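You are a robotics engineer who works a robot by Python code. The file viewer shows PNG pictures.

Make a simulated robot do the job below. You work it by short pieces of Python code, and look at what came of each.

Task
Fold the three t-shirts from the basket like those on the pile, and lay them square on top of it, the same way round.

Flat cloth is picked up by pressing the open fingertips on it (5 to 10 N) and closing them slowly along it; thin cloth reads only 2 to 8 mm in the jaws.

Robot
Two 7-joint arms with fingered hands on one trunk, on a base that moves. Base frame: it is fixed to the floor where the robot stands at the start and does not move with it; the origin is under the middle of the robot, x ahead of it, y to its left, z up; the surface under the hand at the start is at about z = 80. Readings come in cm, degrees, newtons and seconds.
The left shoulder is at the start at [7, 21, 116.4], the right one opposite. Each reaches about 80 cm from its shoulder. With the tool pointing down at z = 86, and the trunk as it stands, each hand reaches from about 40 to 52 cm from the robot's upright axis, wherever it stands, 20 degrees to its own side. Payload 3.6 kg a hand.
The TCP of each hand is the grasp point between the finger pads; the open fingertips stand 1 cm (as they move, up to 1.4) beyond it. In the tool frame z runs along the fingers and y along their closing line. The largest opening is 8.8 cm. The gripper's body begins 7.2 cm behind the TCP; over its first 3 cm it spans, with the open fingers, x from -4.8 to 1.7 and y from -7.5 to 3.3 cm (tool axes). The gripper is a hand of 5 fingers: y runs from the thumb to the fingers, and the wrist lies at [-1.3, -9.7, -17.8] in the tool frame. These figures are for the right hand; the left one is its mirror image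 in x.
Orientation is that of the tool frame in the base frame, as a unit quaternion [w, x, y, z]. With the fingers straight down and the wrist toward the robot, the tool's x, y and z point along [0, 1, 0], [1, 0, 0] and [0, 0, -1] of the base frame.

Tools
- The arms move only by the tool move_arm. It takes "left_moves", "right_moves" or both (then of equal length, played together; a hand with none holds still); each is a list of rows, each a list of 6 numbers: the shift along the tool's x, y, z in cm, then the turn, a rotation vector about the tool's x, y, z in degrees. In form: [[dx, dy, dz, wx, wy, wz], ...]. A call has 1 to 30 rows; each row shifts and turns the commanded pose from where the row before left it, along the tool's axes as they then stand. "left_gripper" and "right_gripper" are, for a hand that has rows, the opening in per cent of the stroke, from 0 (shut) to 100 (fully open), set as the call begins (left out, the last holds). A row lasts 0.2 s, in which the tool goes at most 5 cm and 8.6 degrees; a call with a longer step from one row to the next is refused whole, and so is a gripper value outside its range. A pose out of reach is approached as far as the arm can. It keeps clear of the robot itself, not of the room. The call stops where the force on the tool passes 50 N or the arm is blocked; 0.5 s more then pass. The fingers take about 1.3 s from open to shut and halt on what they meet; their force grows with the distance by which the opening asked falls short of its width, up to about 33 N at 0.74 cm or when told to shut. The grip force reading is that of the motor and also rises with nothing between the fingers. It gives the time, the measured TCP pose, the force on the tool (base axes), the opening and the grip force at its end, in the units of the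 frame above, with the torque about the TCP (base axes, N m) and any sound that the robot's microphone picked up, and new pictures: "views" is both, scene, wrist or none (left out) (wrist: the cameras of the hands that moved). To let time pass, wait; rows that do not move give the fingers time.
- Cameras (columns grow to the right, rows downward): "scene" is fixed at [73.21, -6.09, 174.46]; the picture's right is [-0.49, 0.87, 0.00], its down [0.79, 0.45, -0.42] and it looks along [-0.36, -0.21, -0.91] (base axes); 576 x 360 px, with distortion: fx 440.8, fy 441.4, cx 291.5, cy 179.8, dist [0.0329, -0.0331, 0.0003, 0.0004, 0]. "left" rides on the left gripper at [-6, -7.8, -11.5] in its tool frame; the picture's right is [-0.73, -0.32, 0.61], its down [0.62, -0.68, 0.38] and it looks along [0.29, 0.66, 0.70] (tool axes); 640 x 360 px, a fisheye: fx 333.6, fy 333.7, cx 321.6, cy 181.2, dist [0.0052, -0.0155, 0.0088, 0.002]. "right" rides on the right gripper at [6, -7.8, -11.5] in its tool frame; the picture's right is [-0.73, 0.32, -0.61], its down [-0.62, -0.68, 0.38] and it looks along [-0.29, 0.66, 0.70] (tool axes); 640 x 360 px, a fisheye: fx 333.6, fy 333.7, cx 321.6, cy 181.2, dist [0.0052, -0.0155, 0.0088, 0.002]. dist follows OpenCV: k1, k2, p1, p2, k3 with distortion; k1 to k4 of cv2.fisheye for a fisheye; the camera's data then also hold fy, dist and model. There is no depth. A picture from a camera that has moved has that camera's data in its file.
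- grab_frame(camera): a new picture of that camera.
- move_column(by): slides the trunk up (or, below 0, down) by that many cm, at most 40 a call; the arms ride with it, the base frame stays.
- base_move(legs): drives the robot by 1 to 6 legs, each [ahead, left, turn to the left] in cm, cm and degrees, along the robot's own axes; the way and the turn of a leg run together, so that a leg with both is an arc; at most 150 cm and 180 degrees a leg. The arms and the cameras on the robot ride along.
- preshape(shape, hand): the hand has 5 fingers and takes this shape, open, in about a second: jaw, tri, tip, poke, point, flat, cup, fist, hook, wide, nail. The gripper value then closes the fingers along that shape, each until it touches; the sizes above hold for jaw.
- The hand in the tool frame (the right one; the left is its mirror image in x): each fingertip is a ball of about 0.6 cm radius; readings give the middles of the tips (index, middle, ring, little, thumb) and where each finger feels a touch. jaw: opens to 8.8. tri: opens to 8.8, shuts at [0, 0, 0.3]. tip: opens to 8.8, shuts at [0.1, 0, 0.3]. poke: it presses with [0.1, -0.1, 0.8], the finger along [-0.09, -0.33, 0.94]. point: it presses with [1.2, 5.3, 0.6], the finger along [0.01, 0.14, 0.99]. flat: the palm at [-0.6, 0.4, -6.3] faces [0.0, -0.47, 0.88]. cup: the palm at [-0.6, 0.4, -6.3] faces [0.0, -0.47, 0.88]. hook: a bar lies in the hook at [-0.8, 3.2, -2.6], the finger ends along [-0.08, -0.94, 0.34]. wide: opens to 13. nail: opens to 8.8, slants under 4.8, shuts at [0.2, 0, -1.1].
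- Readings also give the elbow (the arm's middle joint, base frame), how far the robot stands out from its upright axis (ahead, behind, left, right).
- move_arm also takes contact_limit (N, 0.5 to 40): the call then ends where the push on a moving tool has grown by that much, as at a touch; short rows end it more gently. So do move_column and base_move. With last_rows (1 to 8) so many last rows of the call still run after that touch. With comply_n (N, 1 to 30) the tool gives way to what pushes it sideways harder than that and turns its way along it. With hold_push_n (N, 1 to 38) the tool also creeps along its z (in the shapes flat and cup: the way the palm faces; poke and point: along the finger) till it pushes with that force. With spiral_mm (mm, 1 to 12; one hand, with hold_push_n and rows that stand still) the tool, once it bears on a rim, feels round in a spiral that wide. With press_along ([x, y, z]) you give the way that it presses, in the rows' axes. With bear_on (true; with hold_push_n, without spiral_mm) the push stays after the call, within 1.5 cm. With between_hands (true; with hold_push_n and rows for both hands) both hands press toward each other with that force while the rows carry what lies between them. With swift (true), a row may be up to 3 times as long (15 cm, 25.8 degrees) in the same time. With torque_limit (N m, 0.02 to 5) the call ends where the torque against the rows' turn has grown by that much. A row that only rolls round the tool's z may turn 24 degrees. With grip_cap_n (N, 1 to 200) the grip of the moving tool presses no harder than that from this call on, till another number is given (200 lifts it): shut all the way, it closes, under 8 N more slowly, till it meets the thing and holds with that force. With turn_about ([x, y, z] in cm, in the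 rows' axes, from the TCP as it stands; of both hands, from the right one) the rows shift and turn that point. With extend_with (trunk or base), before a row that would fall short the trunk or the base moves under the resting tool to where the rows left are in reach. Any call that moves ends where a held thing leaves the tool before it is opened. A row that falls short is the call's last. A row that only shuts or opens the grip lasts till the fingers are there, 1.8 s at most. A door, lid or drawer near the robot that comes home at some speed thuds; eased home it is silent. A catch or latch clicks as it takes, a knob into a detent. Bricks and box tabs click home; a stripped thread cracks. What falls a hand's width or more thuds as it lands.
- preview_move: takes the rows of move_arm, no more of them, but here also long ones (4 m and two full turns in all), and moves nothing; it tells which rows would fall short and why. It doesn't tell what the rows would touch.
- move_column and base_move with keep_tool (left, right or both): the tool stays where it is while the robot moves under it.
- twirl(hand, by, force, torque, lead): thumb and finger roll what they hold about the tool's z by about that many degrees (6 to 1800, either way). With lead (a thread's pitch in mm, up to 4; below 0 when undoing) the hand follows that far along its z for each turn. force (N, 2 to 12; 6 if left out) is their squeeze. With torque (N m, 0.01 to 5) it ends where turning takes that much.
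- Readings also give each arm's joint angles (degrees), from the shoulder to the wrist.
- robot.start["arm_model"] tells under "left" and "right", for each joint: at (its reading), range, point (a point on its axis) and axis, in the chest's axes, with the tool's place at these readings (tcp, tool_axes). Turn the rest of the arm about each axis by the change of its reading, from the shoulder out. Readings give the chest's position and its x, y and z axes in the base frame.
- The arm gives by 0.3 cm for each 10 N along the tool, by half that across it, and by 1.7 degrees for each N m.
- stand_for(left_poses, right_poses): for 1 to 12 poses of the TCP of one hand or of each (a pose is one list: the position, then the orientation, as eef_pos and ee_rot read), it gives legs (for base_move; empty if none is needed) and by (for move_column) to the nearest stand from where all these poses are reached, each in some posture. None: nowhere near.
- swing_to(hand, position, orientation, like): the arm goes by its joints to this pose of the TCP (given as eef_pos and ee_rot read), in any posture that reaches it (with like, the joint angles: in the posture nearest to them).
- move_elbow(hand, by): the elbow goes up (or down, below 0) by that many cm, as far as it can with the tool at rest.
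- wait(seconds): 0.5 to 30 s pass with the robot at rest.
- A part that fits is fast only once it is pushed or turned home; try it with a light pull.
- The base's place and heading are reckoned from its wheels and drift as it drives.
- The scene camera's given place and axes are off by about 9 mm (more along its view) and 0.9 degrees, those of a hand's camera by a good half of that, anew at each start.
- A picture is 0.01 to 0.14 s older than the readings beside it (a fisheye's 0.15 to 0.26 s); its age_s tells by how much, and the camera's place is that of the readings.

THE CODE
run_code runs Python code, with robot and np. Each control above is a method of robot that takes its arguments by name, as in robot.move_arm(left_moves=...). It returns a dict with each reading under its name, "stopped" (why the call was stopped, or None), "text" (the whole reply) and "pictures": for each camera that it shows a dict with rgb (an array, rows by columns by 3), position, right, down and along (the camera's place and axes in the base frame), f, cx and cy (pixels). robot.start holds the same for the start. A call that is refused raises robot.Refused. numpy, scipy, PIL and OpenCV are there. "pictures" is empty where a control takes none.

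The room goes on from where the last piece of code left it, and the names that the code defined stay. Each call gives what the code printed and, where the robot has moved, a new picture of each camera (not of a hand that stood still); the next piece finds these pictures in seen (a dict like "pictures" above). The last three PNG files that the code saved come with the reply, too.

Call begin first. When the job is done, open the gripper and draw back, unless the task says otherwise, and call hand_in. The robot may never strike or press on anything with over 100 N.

Request:
begin()

```text
The code runs in /workdir/runs/start0.
clock: 0.0
left_eef_pos: [40.58, -6.86, 111.63]
left_ee_rot: [0.0, 0.707, 0.708, -0.001]
left_contact_force: [-0.3, 0.1, 0.1]
left_ft_torque: [0.01, 0.02, 0.03]
left_gripper_width: 8.76
left_grasp_force: 0.0
left_shape: jaw
left_fingertips: [[-0.47, 4.88, 0.21], [0.93, 4.98, 0.29], [2.34, 5.06, 0.05], [3.61, 4.86, -1.64], [-0.04, -4.99, 0.1]]
left_joint angles: [132.2, 9.0, -101.6, 113.3, 90.5, -78.0, 103.9]
left_elbow: [30.26, 22.8, 136.55]
right_eef_pos: [35.64, -44.33, 116.7]
right_ee_rot: [-0.001, 0.707, 0.708, 0.0]
right_contact_force: [-0.2, 0.7, 0.4]
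right_ft_torque: [0.01, -0.01, 0.01]
right_gripper_width: 8.76
right_grasp_force: 0.0
right_shape: jaw
right_fingertips: [[0.53, 4.84, 0.22], [-0.92, 4.94, 0.22], [-2.26, 4.94, -0.04], [-3.6, 4.83, -1.55], [0.06, -4.98, 0.08]]
right_joint angles: [56.7, 116.1, -31.8, 118.2, 107.9, -70.3, 13.5]
right_elbow: [-1.63, -49.19, 125.11]
trunk travel left (down, up): [-70.0, 24.0]
robot x, y, heading: [-0.08, 0.29, 0.2]
stands out: [46.9, 26.7, 29.2, 56.3]
chest position: [0.19, -0.33, 116.45]
chest axes: [[1.0, 0.0, -0.0016], [0.0, 1.0, 0.0017], [0.0016, -0.0017, 1.0]]
at 0 s; pictures: scene, right, left
```

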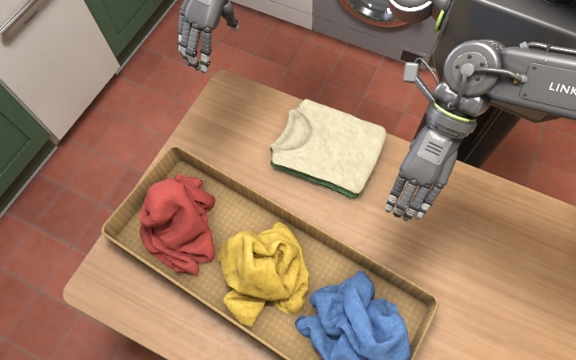

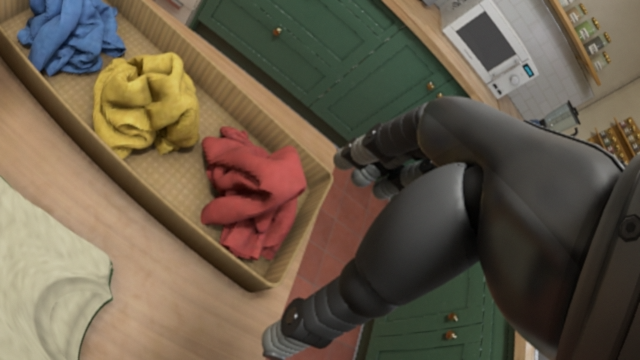

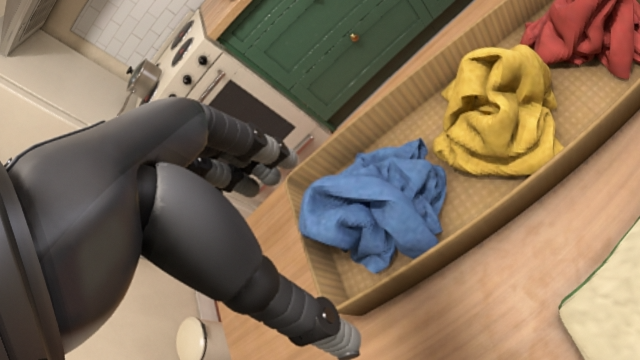

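```python
import numpy as np, cv2, os, json, time
from PIL import Image
print(robot.start.keys())
for k,v in robot.start['pictures'].items():
    print(k, {a:(b if a!='rgb' else b.shape) for a,b in v.items()})
print(robot.start['arm_model'])
print([m for m in dir(robot) if not m.startswith('_')])
print(os.listdir('.'))
sc=robot.start['pictures']['scene']
Image.fromarray(sc['rgb']).resize((1728,1080),Image.BICUBIC).save('a.png')
```

```text
dict_keys(['stopped', 'text', 'clock', 'left_eef_pos', 'left_ee_rot', 'left_contact_force', 'left_ft_torque', 'left_gripper_width', 'left_grasp_force', 'left_shape', 'left_fingertips', 'left_joint angles', 'left_elbow', 'right_eef_pos', 'right_ee_rot', 'right_contact_force', 'right_ft_torque', 'right_gripper_width', 'right_grasp_force', 'right_shape', 'right_fingertips', 'right_joint angles', 'right_elbow', 'trunk travel left (down, up)', 'robot x, y, heading', 'stands out', 'chest position', 'chest axes', 'pictures', 'arm_model'])
scene {'position': array([ 73.21,  -6.09, 174.46]), 'right': array([-0.4931,  0.87  ,  0.    ]), 'down': array([ 0.7899,  0.4477, -0.4191]), 'along': array([-0.3646, -0.2067, -0.9079]), 'f': 440.8, 'cx': 291.5, 'cy': 179.8, 'fy': 441.4, 'dist': array([ 0.0329, -0.0331,  0.0003,  0.0004,  0.    ]), 'model': 'radial', 'age_s': 0.093, 'rgb': (360, 576, 3)}
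right {'position': array([ 27.78, -38.48, 128.12]), 'right': array([ 0.3226, -0.7274,  0.6056]), 'down': array([-0.6812, -0.6226, -0.3849]), 'along': array([ 0.6571, -0.2884, -0.6965]), 'f': 333.6, 'cx': 321.6, 'cy': 181.2, 'fy': 333.7, 'dist': array([ 0.0052, -0.0155,  0.0088,  0.002 ]), 'model': 'fisheye', 'age_s': 0.231, 'rgb': (360, 640, 3)}
left {'position': array([ 32.93, -12.84, 123.2 ]), 'right': array([-0.3231, -0.7274, -0.6054]), 'down': array([-0.6828,  0.6222, -0.3831]), 'along': array([ 0.6554,  0.2896, -0.6976]), 'f': 333.6, 'cx': 321.6, 'cy': 181.2, 'fy': 333.7, 'dist': array([ 0.0052, -0.0155,  0.0088,  0.002 ]), 'model': 'fisheye', 'age_s': 0.195, 'rgb': (360, 640, 3)}
{'left': {'at': [132.2, 9.0, -101.63, 113.26, 90.46, -77.98, 103.88], 'range': [[-66.0, 170.0], [-23.0, 147.0], [-147.0, 147.0], [2.0, 144.0], [-164.0, 164.0], [-81.0, 81.0], [-172.0, 172.0]], 'point': [[6.82, 14.44, 0.0], [6.82, 21.23, -0.01], [13.54, 22.68, 6.1], [29.96, 23.25, 20.24], [31.64, 13.69, 19.14], [30.46, -5.14, 13.13], [33.77, -5.16, 8.75]], 'axis': [[0.0, -1.0, 0.0017], [-0.6728, 0.0013, 0.7398], [-0.7307, -0.1576, -0.6643], [0.6357, 0.1979, -0.7462], [0.0598, 0.9511, 0.3032], [-0.7747, 0.2357, -0.5867], [-0.6032, 0.0027, 0.7976]], 'slides': [False, False, False, False, False, False, False], 'tcp': [40.18, -6.47, -4.63], 'tool_axes': [[-0.0019, 1.0, -0.0047], [1.0, 0.0019, 0.0017], [0.0017, -0.0047, -1.0]]}, 'right': {'at': [56.65, 116.13, -31.79, 118.17, 107.91, -70.32, 13.45], 'range': [[-66.0, 170.0], [-23.0, 147.0], [-147.0, 147.0], [2.0, 144.0], [-164.0, 164.0], [-81.0, 81.0], [-172.0, 172.0]], 'point': [[6.82, -14.04, 0.05], [6.82, -20.83, 0.06], [3.43, -29.09, 2.3], [-1.97, -49.03, 8.83], [6.97, -49.6, 12.72], [25.45, -45.25, 18.33], [28.77, -45.26, 13.95]], 'axis': [[0.0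, -1.0, 0.0017], [-0.5484, -0.0014, -0.8362], [-0.3682, -0.8974, 0.243], [-0.3492, 0.3758, 0.8584], [0.9334, 0.2198, 0.2835], [0.1856, -0.9722, 0.1428], [0.6034, -0.0019, -0.7974]], 'slides': [False, False, False, False, False, False, False], 'tcp': [35.17, -44.03, 0.57], 'tool_axes': [[-0.0001, 1.0, -0.0025], [1.0, 0.0001, 0.002], [0.002, -0.0025, -1.0]]}}
['Refused', 'start']
['now.json', '.link', '.new', '.mark', '.shown', 'printed.txt', 'pics']
at 0 s; pictures: a.png
```

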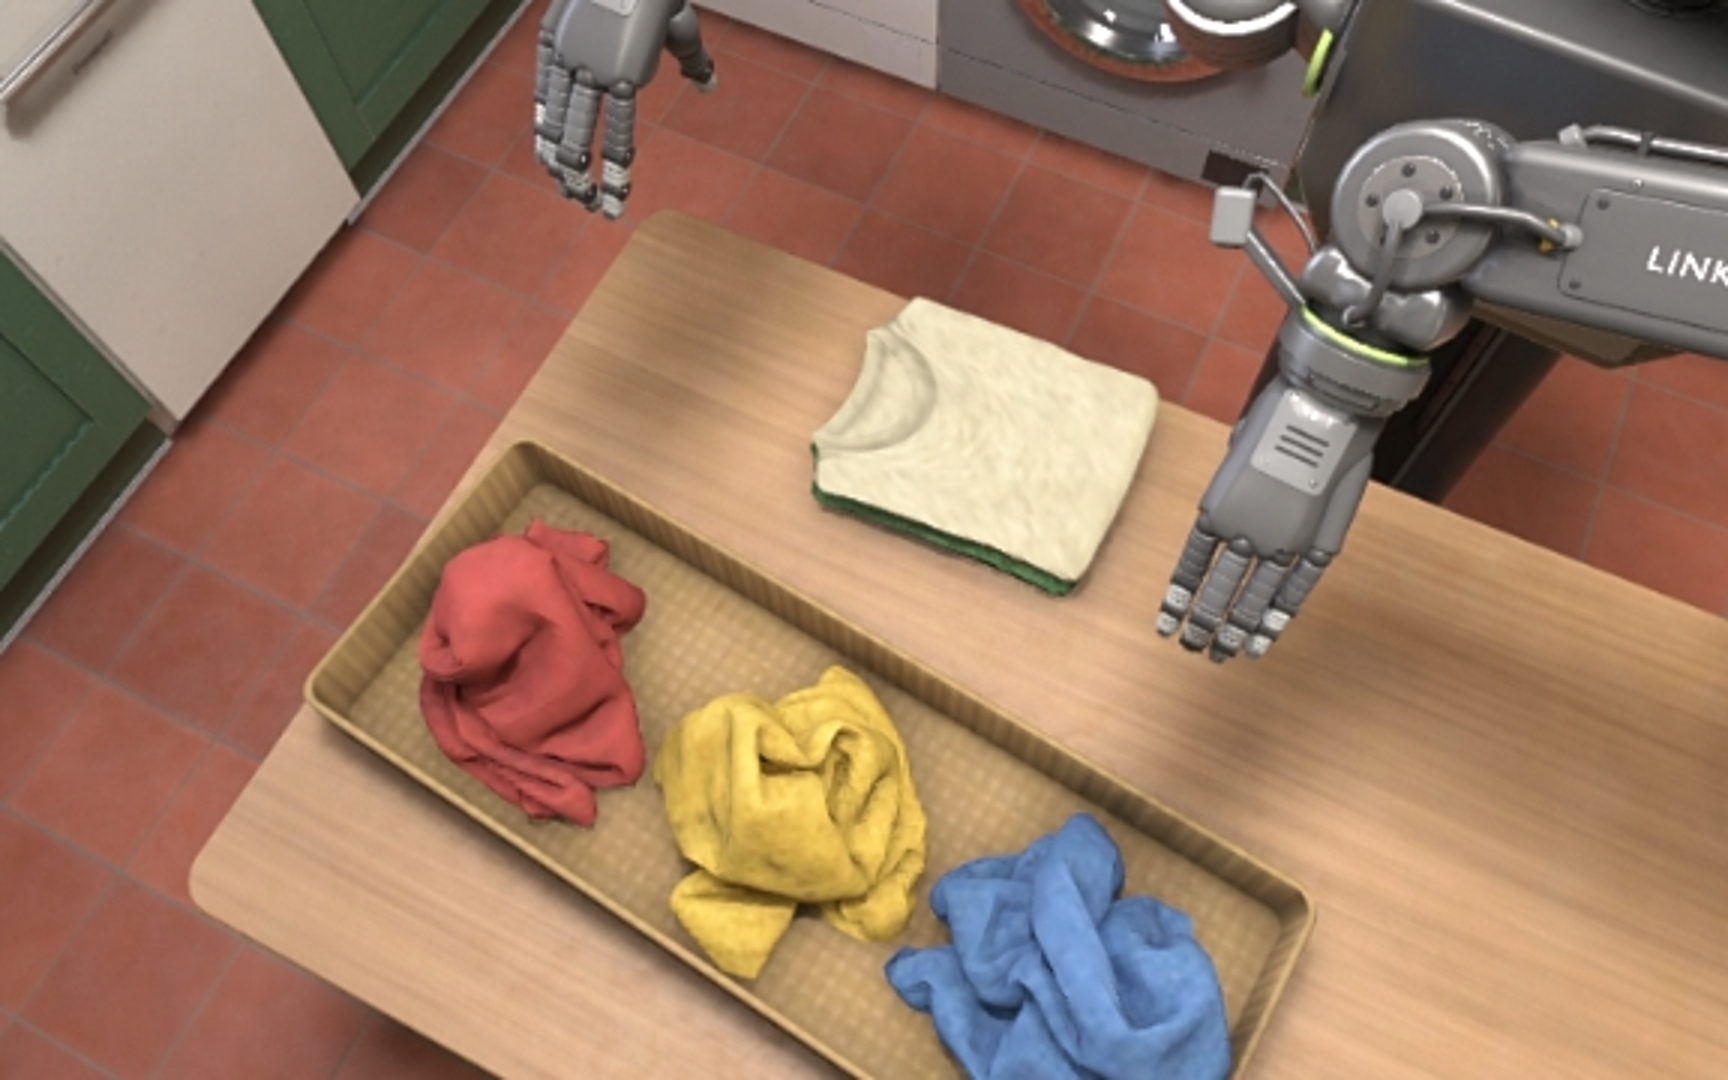

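```python
lib = r'''
import numpy as np, cv2
from PIL import Image
from scipy.spatial.transform import Rotation as Rot
def Kof(c): return np.array([[c['f'],0,c['cx']],[0,c.get('fy',c['f']),c['cy']],[0,0,1.]])
def Rc(c): return np.array([c['right'],c['down'],c['along']],float)
def proj(c,P):
    P=np.asarray(P,float); sh=P.shape[:-1]
    q=(P.reshape(-1,3)-np.array(c['position']))@Rc(c).T
    d=c['dist']
    if c['model']=='fisheye':
        r=np.hypot(q[:,0],q[:,1])+1e-9; th=np.arctan2(r,q[:,2])
        td=th*(1+d[0]*th**2+d[1]*th**4+d[2]*th**6+d[3]*th**8)
        x=q[:,0]/r*td; y=q[:,1]/r*td
        bad=th>1.4
    else:
        z=np.maximum(q[:,2],1e-3); a=q[:,0]/z; b=q[:,1]/z; r2=a*a+b*b
        k=1+d[0]*r2+d[1]*r2**2+d[4]*r2**3
        x=a*k+2*d[2]*a*b+d[3]*(r2+2*a*a); y=b*k+d[2]*(r2+2*b*b)+2*d[3]*a*b
        bad=(r2>1.2)|(q[:,2]<=0)
    u=c['f']*x+c['cx']; v=c['fy']*y+c['cy']
    u[bad]=-1e4; v[bad]=-1e4
    return np.stack([u,v],-1).reshape(sh+(2,))
def ray(c,uv):
    p=np.array(uv,float).reshape(-1,1,2)
    if c['model']=='fisheye':
        x=(p[:,0,0]-c['cx'])/c['f']; y=(p[:,0,1]-c['cy'])/c['fy']; td=np.hypot(x,y)+1e-9; th=td.copy(); d=c['dist']
        for _ in range(20): th=td/(1+d[0]*th**2+d[1]*th**4+d[2]*th**6+d[3]*th**8)
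        q=np.stack([x/td*np.sin(th),y/td*np.sin(th),np.cos(th)],-1)
    else:
        n=cv2.undistortPoints(p,Kof(c),np.array(c['dist'],float)).reshape(-1,2)
        q=np.c_[n,np.ones(len(n))]
    q=q@Rc(c); return q/np.linalg.norm(q,axis=1,keepdims=True)
def onz(c,uv,z=80):
    r=ray(c,uv); p=np.array(c['position'],float)
    t=(z-p[2])/r[:,2]; o=p+r*t[:,None]
    return o[0] if np.ndim(uv)==1 else o
def tri(obs):
    A=np.zeros((3,3)); b=np.zeros(3)
    for c,uv in obs:
        r=ray(c,uv)[0]; M=np.eye(3)-np.outer(r,r); A+=M; b+=M@np.array(c['position'])
    P=np.linalg.solve(A,b)
    return P,[np.round(proj(c,P)-np.array(uv),1) for c,uv in obs]
def ortho(c,z=80,xr=(15,95),yr=(-70,70),s=10,grid=True,step=10):
    # picture up = +x, picture left = +y
    xs=np.arange(xr[1],xr[0],-1/s); ys=np.arange(yr[1],yr[0],-1/s)
    X,Y=np.meshgrid(xs,ys,indexing='ij')
    uv=proj(c,np.stack([X,Y,np.full_like(X,z)],-1)).astype(np.float32)
    im=cv2.remap(c['rgb'],uv[...,0],uv[...,1],cv2.INTER_CUBIC)
    if grid: im=addgrid(im,xr,yr,s,step)
    return im
def addgrid(im,xr,yr,s,step=10):
    im=im.copy(); ov=im.copy()
    for x in range(int(np.ceil(xr[0]/step)*step),int(xr[1])+1,step):
        r=int(round((xr[1]-x)*s)); cv2.line(ov,(0,r),(im.shape[1],r),(255,255,255),1)
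    for y in range(int(np.ceil(yr[0]/step)*step),int(yr[1])+1,step):
        r=int(round((yr[1]-y)*s)); cv2.line(ov,(r,0),(r,im.shape[0]),(255,255,255),1)
    im=cv2.addWeighted(im,.7,ov,.3,0)
    for x in range(int(np.ceil(xr[0]/step)*step),int(xr[1])+1,step):
        r=int(round((xr[1]-x)*s)); cv2.putText(im,str(x),(2,r-2),0,.45,(0,255,255),1,cv2.LINE_AA)
    for y in range(int(np.ceil(yr[0]/step)*step),int(yr[1])+1,step):
        r=int(round((yr[1]-y)*s)); cv2.putText(im,str(y),(r+2,12),0,.45,(0,255,255),1,cv2.LINE_AA)
    return im
def save(im,n='a.png',k=1):
    if k!=1: im=cv2.resize(im,None,fx=k,fy=k,interpolation=cv2.INTER_CUBIC)
    Image.fromarray(im).save(n)
def q2R(q): return Rot.from_quat([q[1],q[2],q[3],q[0]]).as_matrix()
def R2q(R):
    q=Rot.from_matrix(R).as_quat(); return [float(q[3]),float(q[0]),float(q[1]),float(q[2])]
'''
open('lib.py','w').write(lib); exec(lib)
P0=robot.start['pictures']
save(ortho(P0['scene'],80,(10,100),(-70,60),10),'a.png')
save(ortho(P0['left'],80,(10,100),(-70,60),7),'b.png')
save(ortho(P0['right'],80,(10,100),(-70,60),7),'c.png')
```

```text
at 0 s; pictures: a.png, b.png, c.png
```

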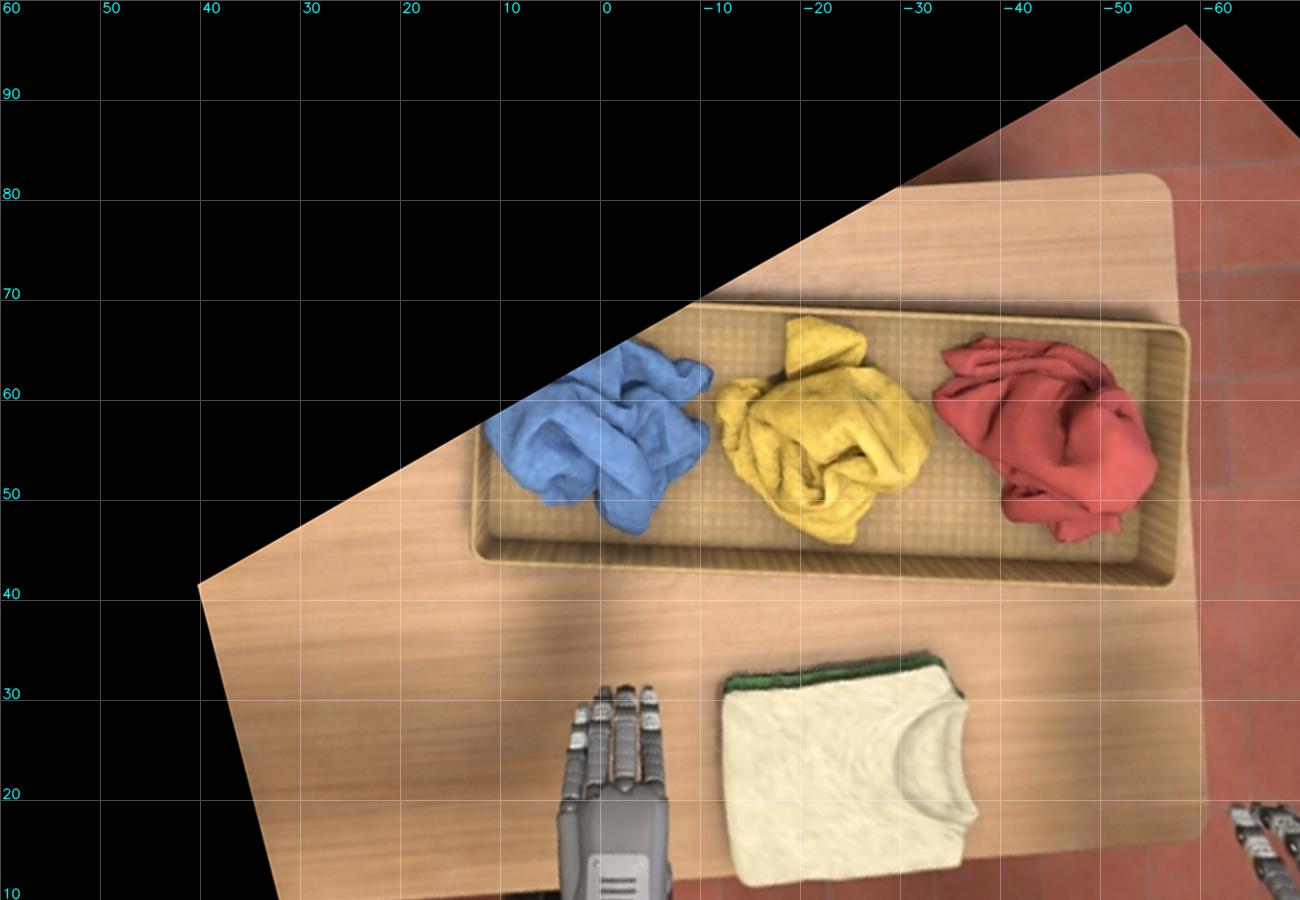

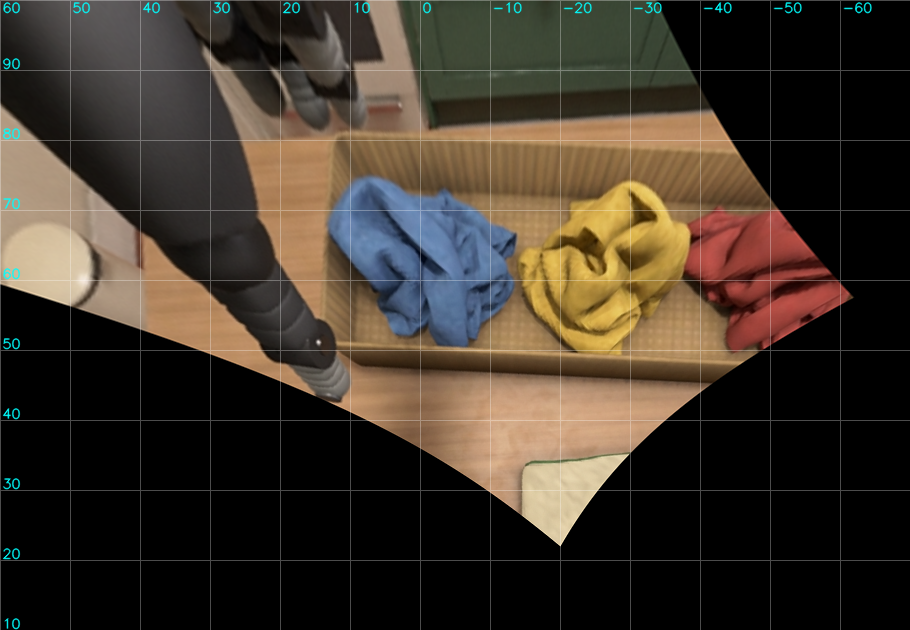

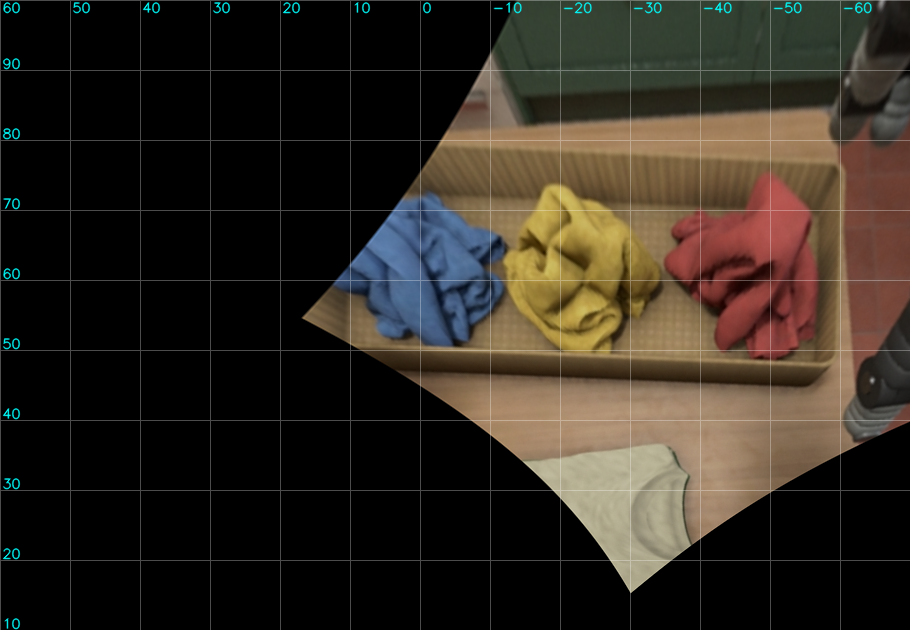

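```python
lib2 = r'''
from scipy.spatial.transform import Slerp
from scipy.optimize import least_squares
AM=robot.start['arm_model']
if 'S' not in globals(): S=dict(robot.start)
def upd(r):
    for k,v in r.items():
        if k not in('pictures',): S[k]=v
    return r
def pose(h): return np.array(S[h+'_eef_pos'],float), q2R(S[h+'_ee_rot'])
def fk_chest(h,q,full=False):
    m=AM[h]; R=np.eye(3); t=np.zeros(3); pts=[]; axs=[]
    for i in range(7):
        a=np.array(m['axis'][i]); a=a/np.linalg.norm(a); p=np.array(m['point'][i])
        pts.append(R@p+t); axs.append(R@a)
        Ri=Rot.from_rotvec(a*np.radians(q[i]-m['at'][i])).as_matrix()
        t=t+R@(p-Ri@p); R=R@Ri
    T=R@np.array(m['tcp'])+t; RR=R@np.array(m['tool_axes']).T
    return (T,RR,np.array(pts),np.array(axs)) if full else (T,RR)
def chest(): return np.array(S['chest position'],float), np.array(S['chest axes'],float).T
def ik(h,p,R,q0=None,ch=None,margin=3,n=60):
    cp,cR=ch if ch is not None else chest()
    pc=cR.T@(np.array(p)-cp); Rc_=cR.T@R
    rg=np.array(AM[h]['range']); lo=rg[:,0]+margin; hi=rg[:,1]-margin
    q=np.clip(np.array(q0 if q0 is not None else S[h+'_joint angles'],float),lo,hi)
    for it in range(n):
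        T,RR,pts,axs=fk_chest(h,q,True)
        e=np.r_[pc-T,20*Rot.from_matrix(Rc_@RR.T).as_rotvec()]
        if np.linalg.norm(e)<0.05: break
        J=np.r_[np.cross(axs,T-pts).T,20*axs.T]
        act=np.ones(7,bool)
        for _ in range(3):
            Ja=J*act; dq=np.degrees(Ja.T@np.linalg.solve(Ja@Ja.T+2*np.eye(6),e))
            b=((q<=lo+1e-6)&(dq<0))|((q>=hi-1e-6)&(dq>0))
            if not (b&act).any(): break
            act&=~b
        m=np.abs(dq).max()
        if m>20: dq*=20/m
        q=np.clip(q+dq,lo,hi)
    return q,np.linalg.norm(e)
def Rdown(yaw=0,tilt=0,roll=0):
    # yaw: tool y (thumb->fingers) from +x toward +y ; tilt>0: fingers point forward (to +y tool); roll about tool y
    R0=np.array([[0,1,0],[1,0,0],[0,0,-1.]])
    return Rot.from_euler('z',yaw,degrees=True).as_matrix()@R0@Rot.from_euler('x',-tilt,degrees=True).as_matrix()@Rot.from_euler('y',roll,degrees=True).as_matrix()
def mkrows(p0,R0,way):
    rows=[]
    for p,R in way:
        rows.append(list(R0.T@(np.array(p)-p0))+list(np.degrees(Rot.from_matrix(R0.T@R).as_rotvec())))
        p0,R0=np.array(p),R
    return [[float(x) for x in r] for r in rows]
def interp(p0,R0,p1,R1,n):
    rv=Rot.from_matrix(R0.T@R1).as_rotvec()
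    return [(p0+(np.array(p1)-p0)*k/n,R0@Rot.from_rotvec(rv*k/n).as_matrix()) for k in range(1,n+1)]
def nsteps(p0,R0,p1,R1,v,w):
    return max(1,int(np.ceil(max(np.linalg.norm(np.array(p1)-p0)/v,np.degrees(Rot.from_matrix(R0.T@R1).magnitude())/w))))
def st(r=None):
    o=[]
    for h in('left','right'):
        p,R=pose(h)
        o.append('%s p=%s z=%s y=%s F=%s w=%.2f g=%.1f q=%s'%(h[0],np.round(p,1),np.round(R[:,2],2),np.round(R[:,1],2),S[h+'_contact_force'],S[h+'_gripper_width'],S[h+'_grasp_force'],np.round(S[h+'_joint angles']).astype(int).tolist()))
    o.append('base %s chest %s t=%s stopped=%s'%(S['robot x, y, heading'],S['chest position'],S['clock'],S['stopped']))
    print('\n'.join(o))
def go(L=None,R=None,v=4.0,w=8.0,gl=None,gr=None,hold=0,quiet=False,**kw):
    # L,R: (p,Rm) or list of such; None entries keep
    tg={}
    for h,t in(('left',L),('right',R)):
        if t is None: continue
        tg[h]=t if isinstance(t,list) else [t]
    cur={h:pose(h) for h in tg}; st0=dict(cur); way={h:[] for h in tg}
    for i in range(max(len(t) for t in tg.values())):
        nx={}
        for h in tg:
            p,Rm=tg[h][min(i,len(tg[h])-1)]
            nx[h]=(cur[h][0] if p is None else np.array(p,float), cur[h][1] if Rm is None else Rm)
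        n=max(nsteps(*cur[h],*nx[h],v,w) for h in tg)
        for h in tg: way[h]+=interp(*cur[h],*nx[h],n)
        cur=nx
    rows={h:mkrows(*st0[h],way[h])+[[0.]*6]*hold for h in tg}
    N=len(next(iter(rows.values())))
    for k in range(0,N,30):
        a={h+'_moves':rows[h][k:k+30] for h in tg}
        if k==0:
            if gl is not None: a['left_gripper']=gl
            if gr is not None: a['right_gripper']=gr
        r=upd(robot.move_arm(**a,**kw))
        if r['stopped']:
            print('STOP',r['stopped']); break
    for h in tg:
        p,Rm=pose(h); e=np.linalg.norm(p-cur[h][0]); ea=np.degrees(Rot.from_matrix(Rm.T@cur[h][1]).magnitude())
        if (e>0.6 or ea>3) and not quiet: print(h,'off by %.1f cm %.1f deg'%(e,ea),np.round(p,1))
    return r
def prev(L=None,R=None):
    a={}
    for h,t in(('left',L),('right',R)):
        if t is None: continue
        t=t if isinstance(t,list) else [t]
        a[h+'_moves']=mkrows(*pose(h),t)
    return robot.preview_move(**a)['text']
def cam(n):
    r=robot.grab_frame(camera=n)
    return r['pictures'][n]
'''
open('lib2.py','w').write(lib2); exec(lib2)
for h in('left','right'):
    T,RR=fk_chest(h,S[h+'_joint angles']); cp,cR=chest(); print(cp+cR@T,pose(h)[0],np.round(cR@RR-pose(h)[1],3))
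print(np.round(Rdown(0,30),2))
print(prev(L=((40,20,120),Rdown(0))))
print(prev(L=((35,25,120),Rdown(0,-20))))
r=robot.grab_frame(camera='scene'); print(r.keys(), r['text'])
```

```text
[ 40.32498445  -6.7911927  111.73772781] [ 40.58  -6.86 111.63] [[-0.     0.     0.001]
 [ 0.     0.    -0.001]
 [-0.001  0.001 -0.   ]]
[ 35.37347302 -44.33386471 116.8970342 ] [ 35.64 -44.33 116.7 ] [[ 0.001  0.     0.003]
 [ 0.    -0.001 -0.002]
 [-0.002  0.003 -0.   ]]
[[ 0.    0.87  0.5 ]
 [ 1.    0.    0.  ]
 [ 0.    0.5  -0.87]]
every row is in reach
left fingertips at the last pose, as now bent (base frame): [[44.7, 19.6, 119.8], [44.8, 21.0, 119.7], [44.8, 22.4, 120.0], [44.6, 23.7, 121.6], [34.8, 20.1, 119.9]]
left hand would fall short: row 1 (row 1: joint 1, 6 at its end (1 is at the shoulder); short by 3.8 cm and 2.0 degrees; another posture of the arm reaches the last pose; with extend_with the robot looks for a place from which the rows are in reach)
left fingertips at the last pose, as now bent (base frame): [[39.3, 24.6, 118.2], [39.4, 26.0, 118.0], [39.5, 27.4, 118.3], [39.9, 28.7, 119.9], [30.1, 25.1, 121.6]]
dict_keys(['stopped', 'text', 'taken', 'pictures']) taken
at 0 s; pictures: scene
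```

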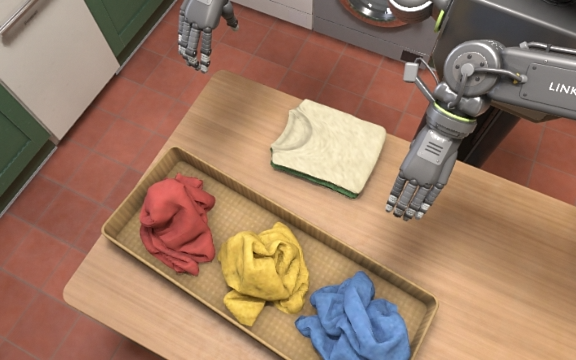

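```python
print(prev(L=[((42,15,120),Rdown(20)),((36,35,122),Rdown(50))]))
r=go(L=[((42,15,120),Rdown(20)),((36,35,122),Rdown(50))]); st()
c=cam('left'); save(ortho(c,80,(0,100),(-40,90),7),'a.png')
```

```text
left hand would fall short: row 2 (row 2: joint 1, 6 at its end (1 is at the shoulder); short by 15.2 cm and 22.0 degrees; another posture of the arm reaches the last pose; with extend_with the robot looks for a place from which the rows are in reach)
left fingertips at the last pose, as now bent (base frame): [[39.3, 38.6, 121.8], [38.3, 39.5, 121.7], [37.3, 40.4, 122.0], [36.1, 41.1, 123.6], [32.6, 31.3, 121.9]]
left off by 15.1 cm 21.8 deg [ 40.1  20.6 120.2]
l p=[ 40.1  20.6 120.2] z=[-0. -0. -1.] y=[ 0.88  0.47 -0.  ] F=[0.4, -0.6, -0.3] w=8.78 g=0.1 q=[169, 43, -134, 126, 106, -81, 90]
r p=[ 35.6 -44.3 116.7] z=[-0.  0. -1.] y=[ 1.  0. -0.] F=[-0.1, -1.0, 0.5] w=8.76 g=0.0 q=[57, 116, -32, 118, 108, -70, 13]
base [-0.08, 0.29, 0.2] chest [0.19, -0.07, 116.41] t=2.6 stopped=None
at 3 s; pictures: scene, left, a.png
```

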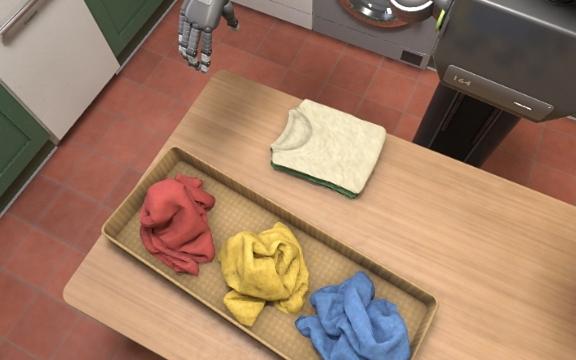

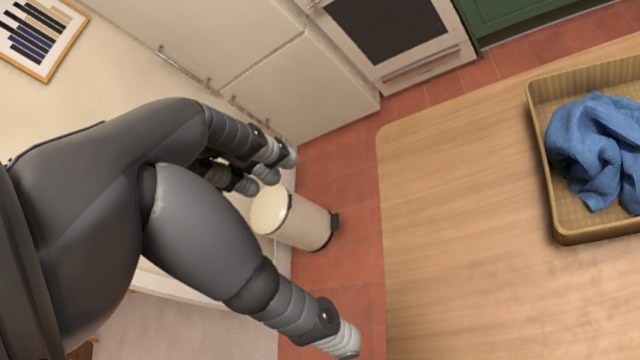

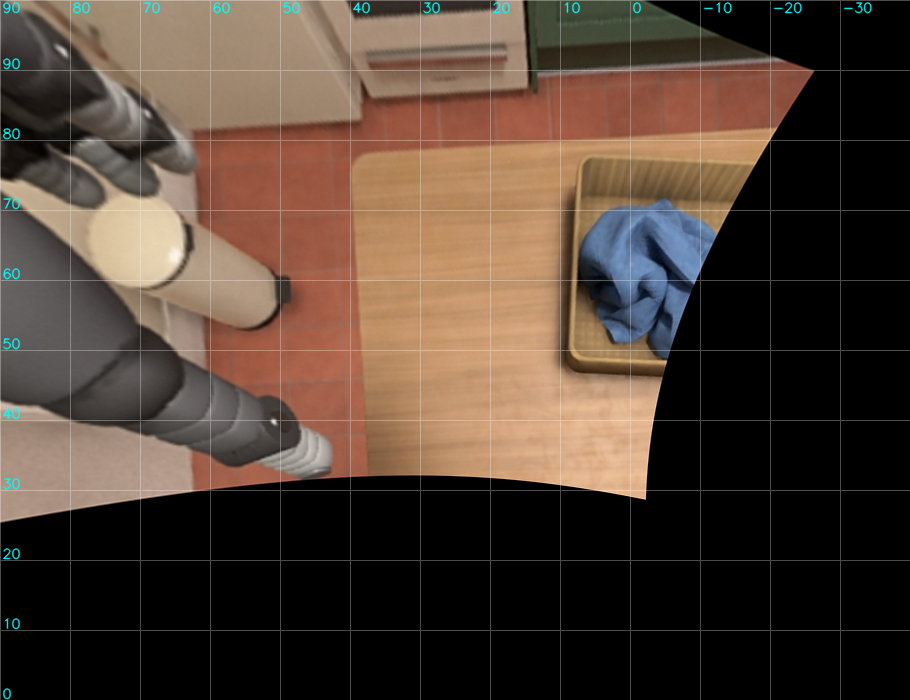

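```python
rng=np.random.default_rng(0)
seedsL=[[30,30,-30,90,30,-40,0],[60,60,-60,100,80,-60,40],[10,20,0,100,0,-30,0],[90,70,-80,100,90,-60,60],[20,40,20,90,-40,-40,0]]
def reach(h,p,R,ch,seeds=None):
    best=None
    for s in (seeds or seedsL):
        q,e=ik(h,p,R,s,ch,n=40)
        if e<0.2: return q
    return None
t=time.time()
for zc in(116,128,139):
  for yaw in(0,):
    ch=(np.array([0,0,zc]),np.eye(3))
    print('chest',zc,'yaw',yaw)
    for x in range(75,10,-5):
        print('%3d '%x+''.join('#' if reach('left',(x,y,81),Rdown(yaw),ch,seedsL[:3]) is not None else '.' for y in range(60,-31,-10)))
print(time.time()-t)
print(robot.stand_for(left_poses=[[40,20,81]+R2q(Rdown(0))])['text'])
```

```text
chest 116 yaw 0
 75 ..........
 70 ..#####...
 65 .#######..
 60 .#######..
 55 ########..
 50 #########.
 45 #########.
 40 ########..
 35 ####.###..
 30 ###...#...
 25 ###...##..
 20 ###...##..
 15 ###...##..
chest 128 yaw 0
 75 ..........
 70 ..........
 65 ..#####...
 60 ..#####...
 55 .#######..
 50 ########..
 45 ########..
 40 #########.
 35 #########.
 30 #########.
 25 #########.
 20 #########.
 15 #########.
chest 139 yaw 0
 75 ..........
 70 ..........
 65 ..........
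 60 ...###....
 55 ..#####...
 50 ..#####...
 45 .#######..
 40 .#######..
 35 ########..
 30 ########..
 25 ########..
 20 #########.
 15 #########.
11.5275719165802
legs: []
by: 0.0
at 3 s; pictures: scene
```

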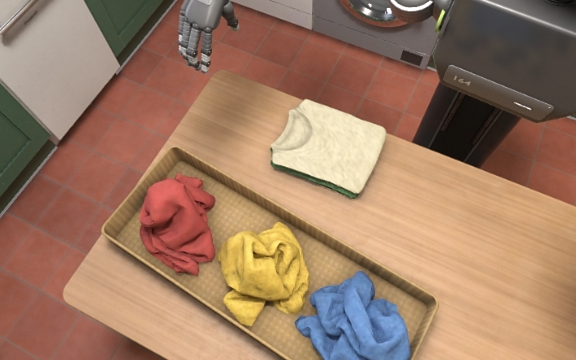

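```python
r=upd(robot.move_column(by=13)); st()
print(prev(L=((40,22,108),Rdown(0)),R=((36,-36,108),Rdown(0))))
r=go(L=((40,22,108),Rdown(0)),R=((36,-36,108),Rdown(0))); st()
print(S['left_elbow'],S['right_elbow'],S['stands out'])
```

```text
l p=[ 40.2  20.6 133.2] z=[-0.  0. -1.] y=[ 0.88  0.47 -0.  ] F=[0.8, -0.7, -1.6] w=8.78 g=0.1 q=[170, 43, -134, 126, 106, -81, 90]
r p=[ 35.6 -44.5 129.7] z=[-0.  0. -1.] y=[ 1.  0. -0.] F=[0.3, -0.1, -0.5] w=8.76 g=0.0 q=[56, 116, -32, 118, 108, -70, 13]
base [-0.08, 0.29, 0.2] chest [0.17, -0.18, 129.39] t=5.0 stopped=None
left hand would fall short: row 1 (row 1: joint 4 at its end (1 is at the shoulder); short by 9.5 cm and 10.0 degrees; the last pose is in reach with the trunk moved by 5.0 cm; with extend_with the robot looks for a place from which the rows are in reach)
left fingertips at the last pose, as now bent (base frame): [[45.0, 21.4, 107.9], [45.1, 22.8, 107.8], [45.1, 24.2, 108.1], [44.9, 25.5, 109.7], [35.1, 21.9, 108.0]]
right fingertips at the last pose, as now bent (base frame): [[40.7, -35.4, 107.9], [40.8, -36.8, 107.8], [40.8, -38.2, 108.1], [40.6, -39.5, 109.7], [30.8, -35.9, 108.0]]
left off by 9.4 cm 10.4 deg [ 40.3  21.4 117.4]
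right off by 6.5 cm 0.3 deg [ 36.  -38.4 114. ]
l p=[ 40.3  21.4 117.4] z=[-0. -0. -1.] y=[ 0.98  0.18 -0.  ] F=[-0.2, -0.1, 0.5] w=8.78 g=0.0 q=[146, 60, -136, 144, 71, -71, 93]
r p=[ 36.  -38.4 114. ] z=[-0.  0. -1.] y=[ 1.  0. -0.] F=[-0.2, -0.1, 0.2] w=8.78 g=0.0 q=[51, 116, -55, 138, 78, -46, 37]
base [-0.08, 0.29, 0.2] chest [0.23, -0.01, 129.42] t=6.9 stopped=None
[18.51, 46.41, 142.57] [-0.76, -49.7, 137.47] [46.6, 26.7, 53.6, 56.9]
at 7 s; pictures: scene, right, left
```

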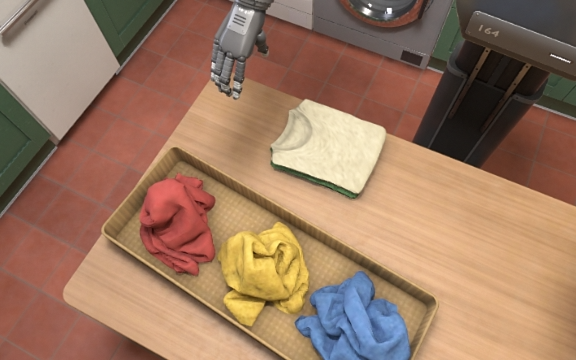

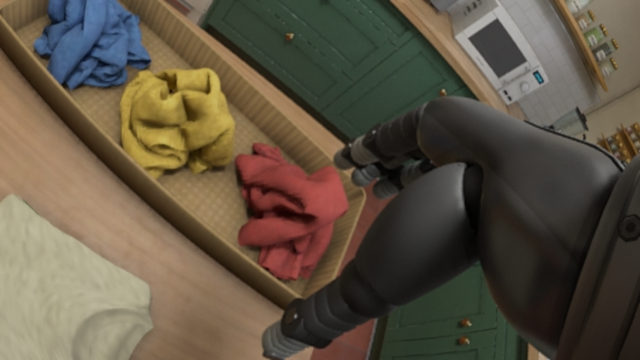

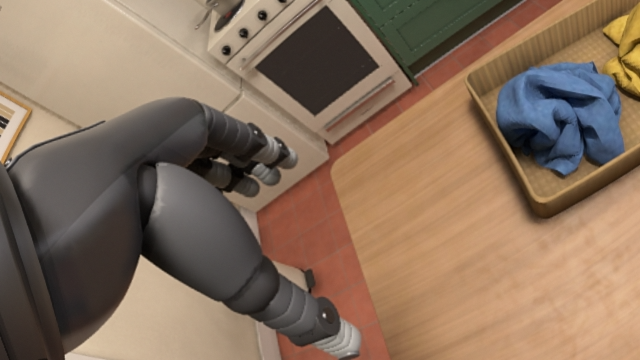

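```python
sc=seen['scene']
save(ortho(sc,0,(-130,70),(-170,80),5,step=20),'a.png')
```

```text
at 7 s; pictures: a.png
```

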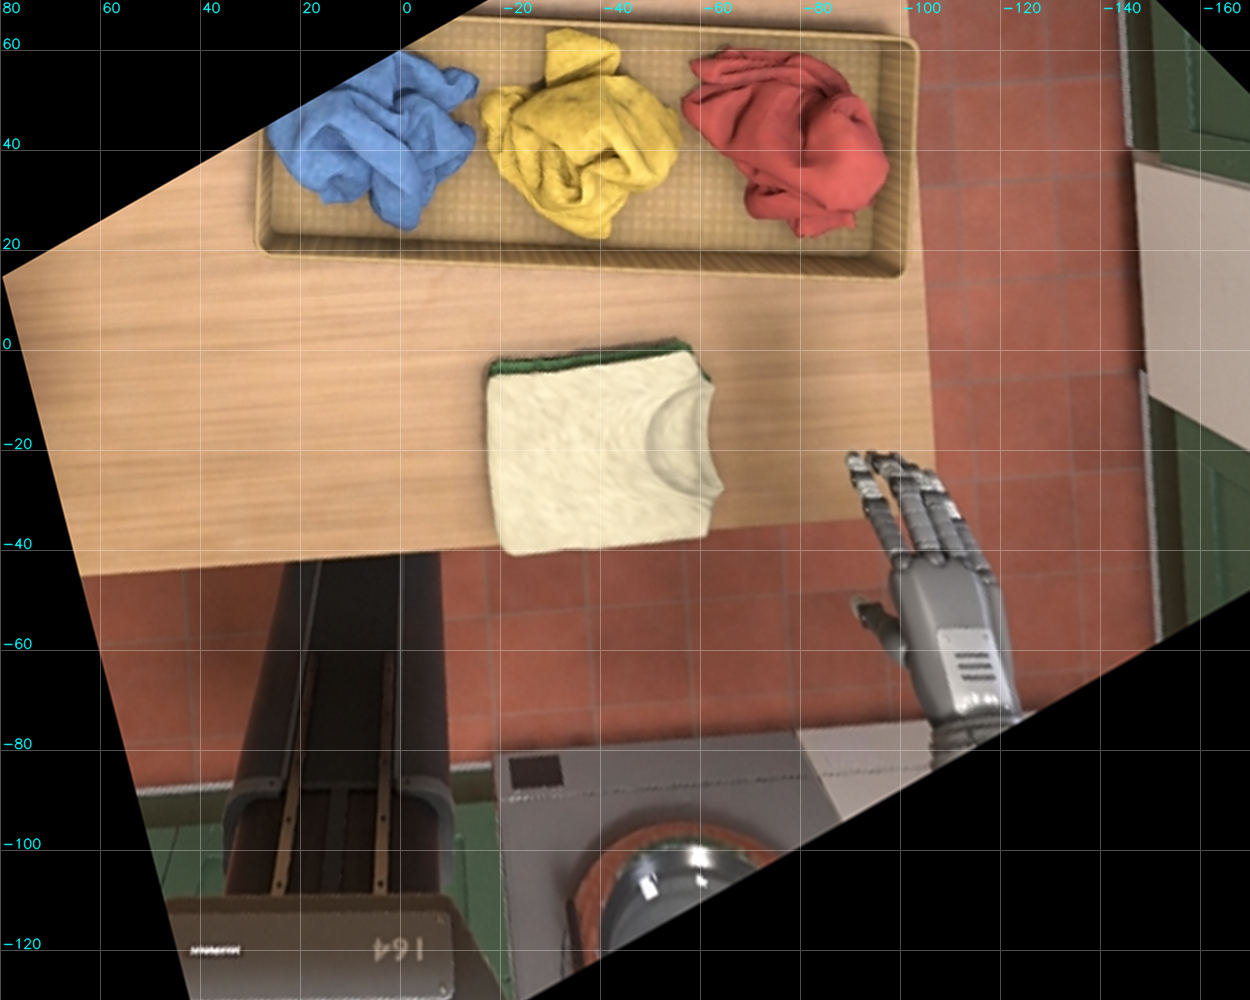

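```python
r=upd(robot.base_move(legs=[[-15,0,0]])); st()
CAL=[]
def snap(names=('scene','left','right')):
    d={n:cam(n) for n in names}; d['S']=dict(S); CAL.append(d); return d
print(prev(L=((32,15,105),Rdown(0)),R=((24,-36,103),Rdown(0))))
r=go(L=((32,15,105),Rdown(0)),R=((24,-36,103),Rdown(0))); st()
d=snap()
```

```text
l p=[ 25.   21.5 117.5] z=[ 0.   -0.01 -1.  ] y=[0.98 0.18 0.  ] F=[-0.3, 0.7, 0.3] w=8.78 g=0.1 q=[146, 60, -136, 144, 71, -71, 93]
r p=[ 20.7 -38.2 114.2] z=[ 0.  0. -1.] y=[1. 0. 0.] F=[0.3, -0.7, -0.5] w=8.78 g=0.0 q=[52, 116, -55, 138, 78, -46, 37]
base [-15.07, 0.45, -0.1] chest [-15.02, 0.12, 129.42] t=8.8 stopped=None
every row is in reach
left fingertips at the last pose, as now bent (base frame): [[37.1, 14.4, 104.8], [37.2, 15.8, 104.7], [37.2, 17.2, 105.0], [37.0, 18.5, 106.6], [27.2, 14.9, 104.9]]
right fingertips at the last pose, as now bent (base frame): [[29.0, -35.4, 102.7], [29.1, -36.8, 102.6], [29.1, -38.2, 102.9], [28.9, -39.5, 104.5], [19.1, -35.9, 102.8]]
l p=[ 32.2  14.8 105. ] z=[-0.    0.01 -1.  ] y=[ 1.  0. -0.] F=[-0.2, -0.2, 0.7] w=8.78 g=0.1 q=[110, 45, -126, 128, 46, -63, 98]
r p=[ 24.  -36.1 103. ] z=[-0.  0. -1.] y=[ 1.  0. -0.] F=[0.1, -0.7, 0.2] w=8.78 g=0.0 q=[45, 100, -68, 134, 46, -43, 57]
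base [-15.06, 0.45, -0.1] chest [-14.69, 0.01, 129.21] t=10.1 stopped=None
at 10 s; pictures: scene, right, left
```

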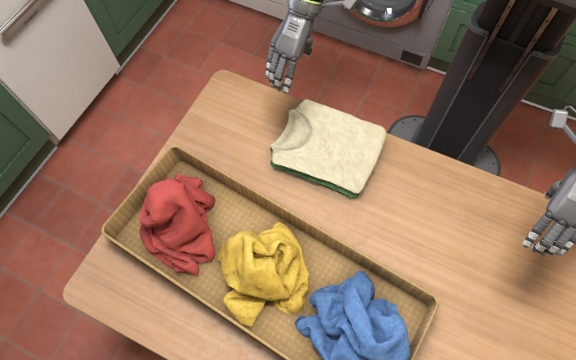

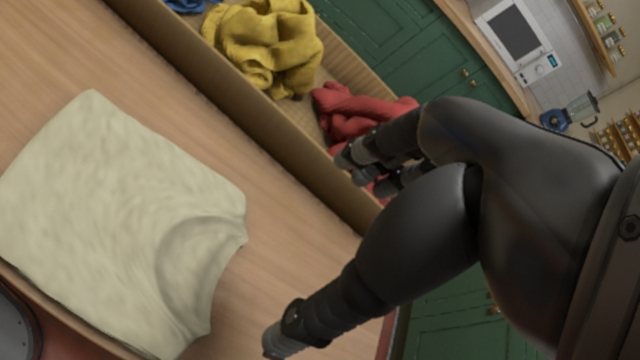

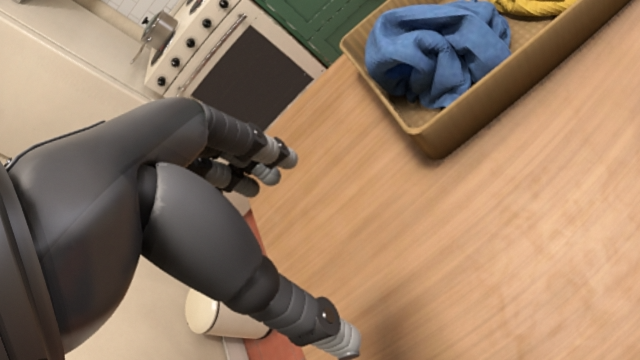

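```python
print(prev(L=((27,5,88),Rdown(-35,15)),R=((30,-47,88),Rdown(35,15))))
r=go(L=((27,5,88),Rdown(-35,15)),R=((30,-47,88),Rdown(35,15))); st()
d=snap()
save(d['left']['rgb'],'a.png',2);save(d['right']['rgb'],'b.png',2)
```

```text
every row is in reach
left fingertips at the last pose, as now bent (base frame): [[30.6, 1.9, 89.1], [31.5, 2.9, 89.0], [32.2, 4.1, 89.3], [32.5, 5.5, 90.8], [23.0, 7.8, 86.6]]
right fingertips at the last pose, as now bent (base frame): [[33.7, -43.7, 89.0], [34.6, -44.8, 88.9], [35.4, -46.0, 89.2], [35.6, -47.4, 90.7], [26.2, -49.6, 86.5]]
l p=[27.   5.1 87.8] z=[ 0.21 -0.16 -0.96] y=[ 0.79 -0.55  0.26] F=[0.0, -0.1, 0.0] w=8.78 g=0.1 q=[70, 38, -125, 116, -15, -48, 102]
r p=[ 30.1 -47.1  87.7] z=[ 0.22  0.15 -0.96] y=[0.79 0.55 0.26] F=[0.2, 0.0, -0.1] w=8.78 g=0.1 q=[14, 75, -49, 72, 160, -33, -102]
base [-15.06, 0.45, -0.1] chest [-14.68, -0.09, 129.58] t=13.1 stopped=None
at 13 s; pictures: scene, right, left, a.png, b.png
```

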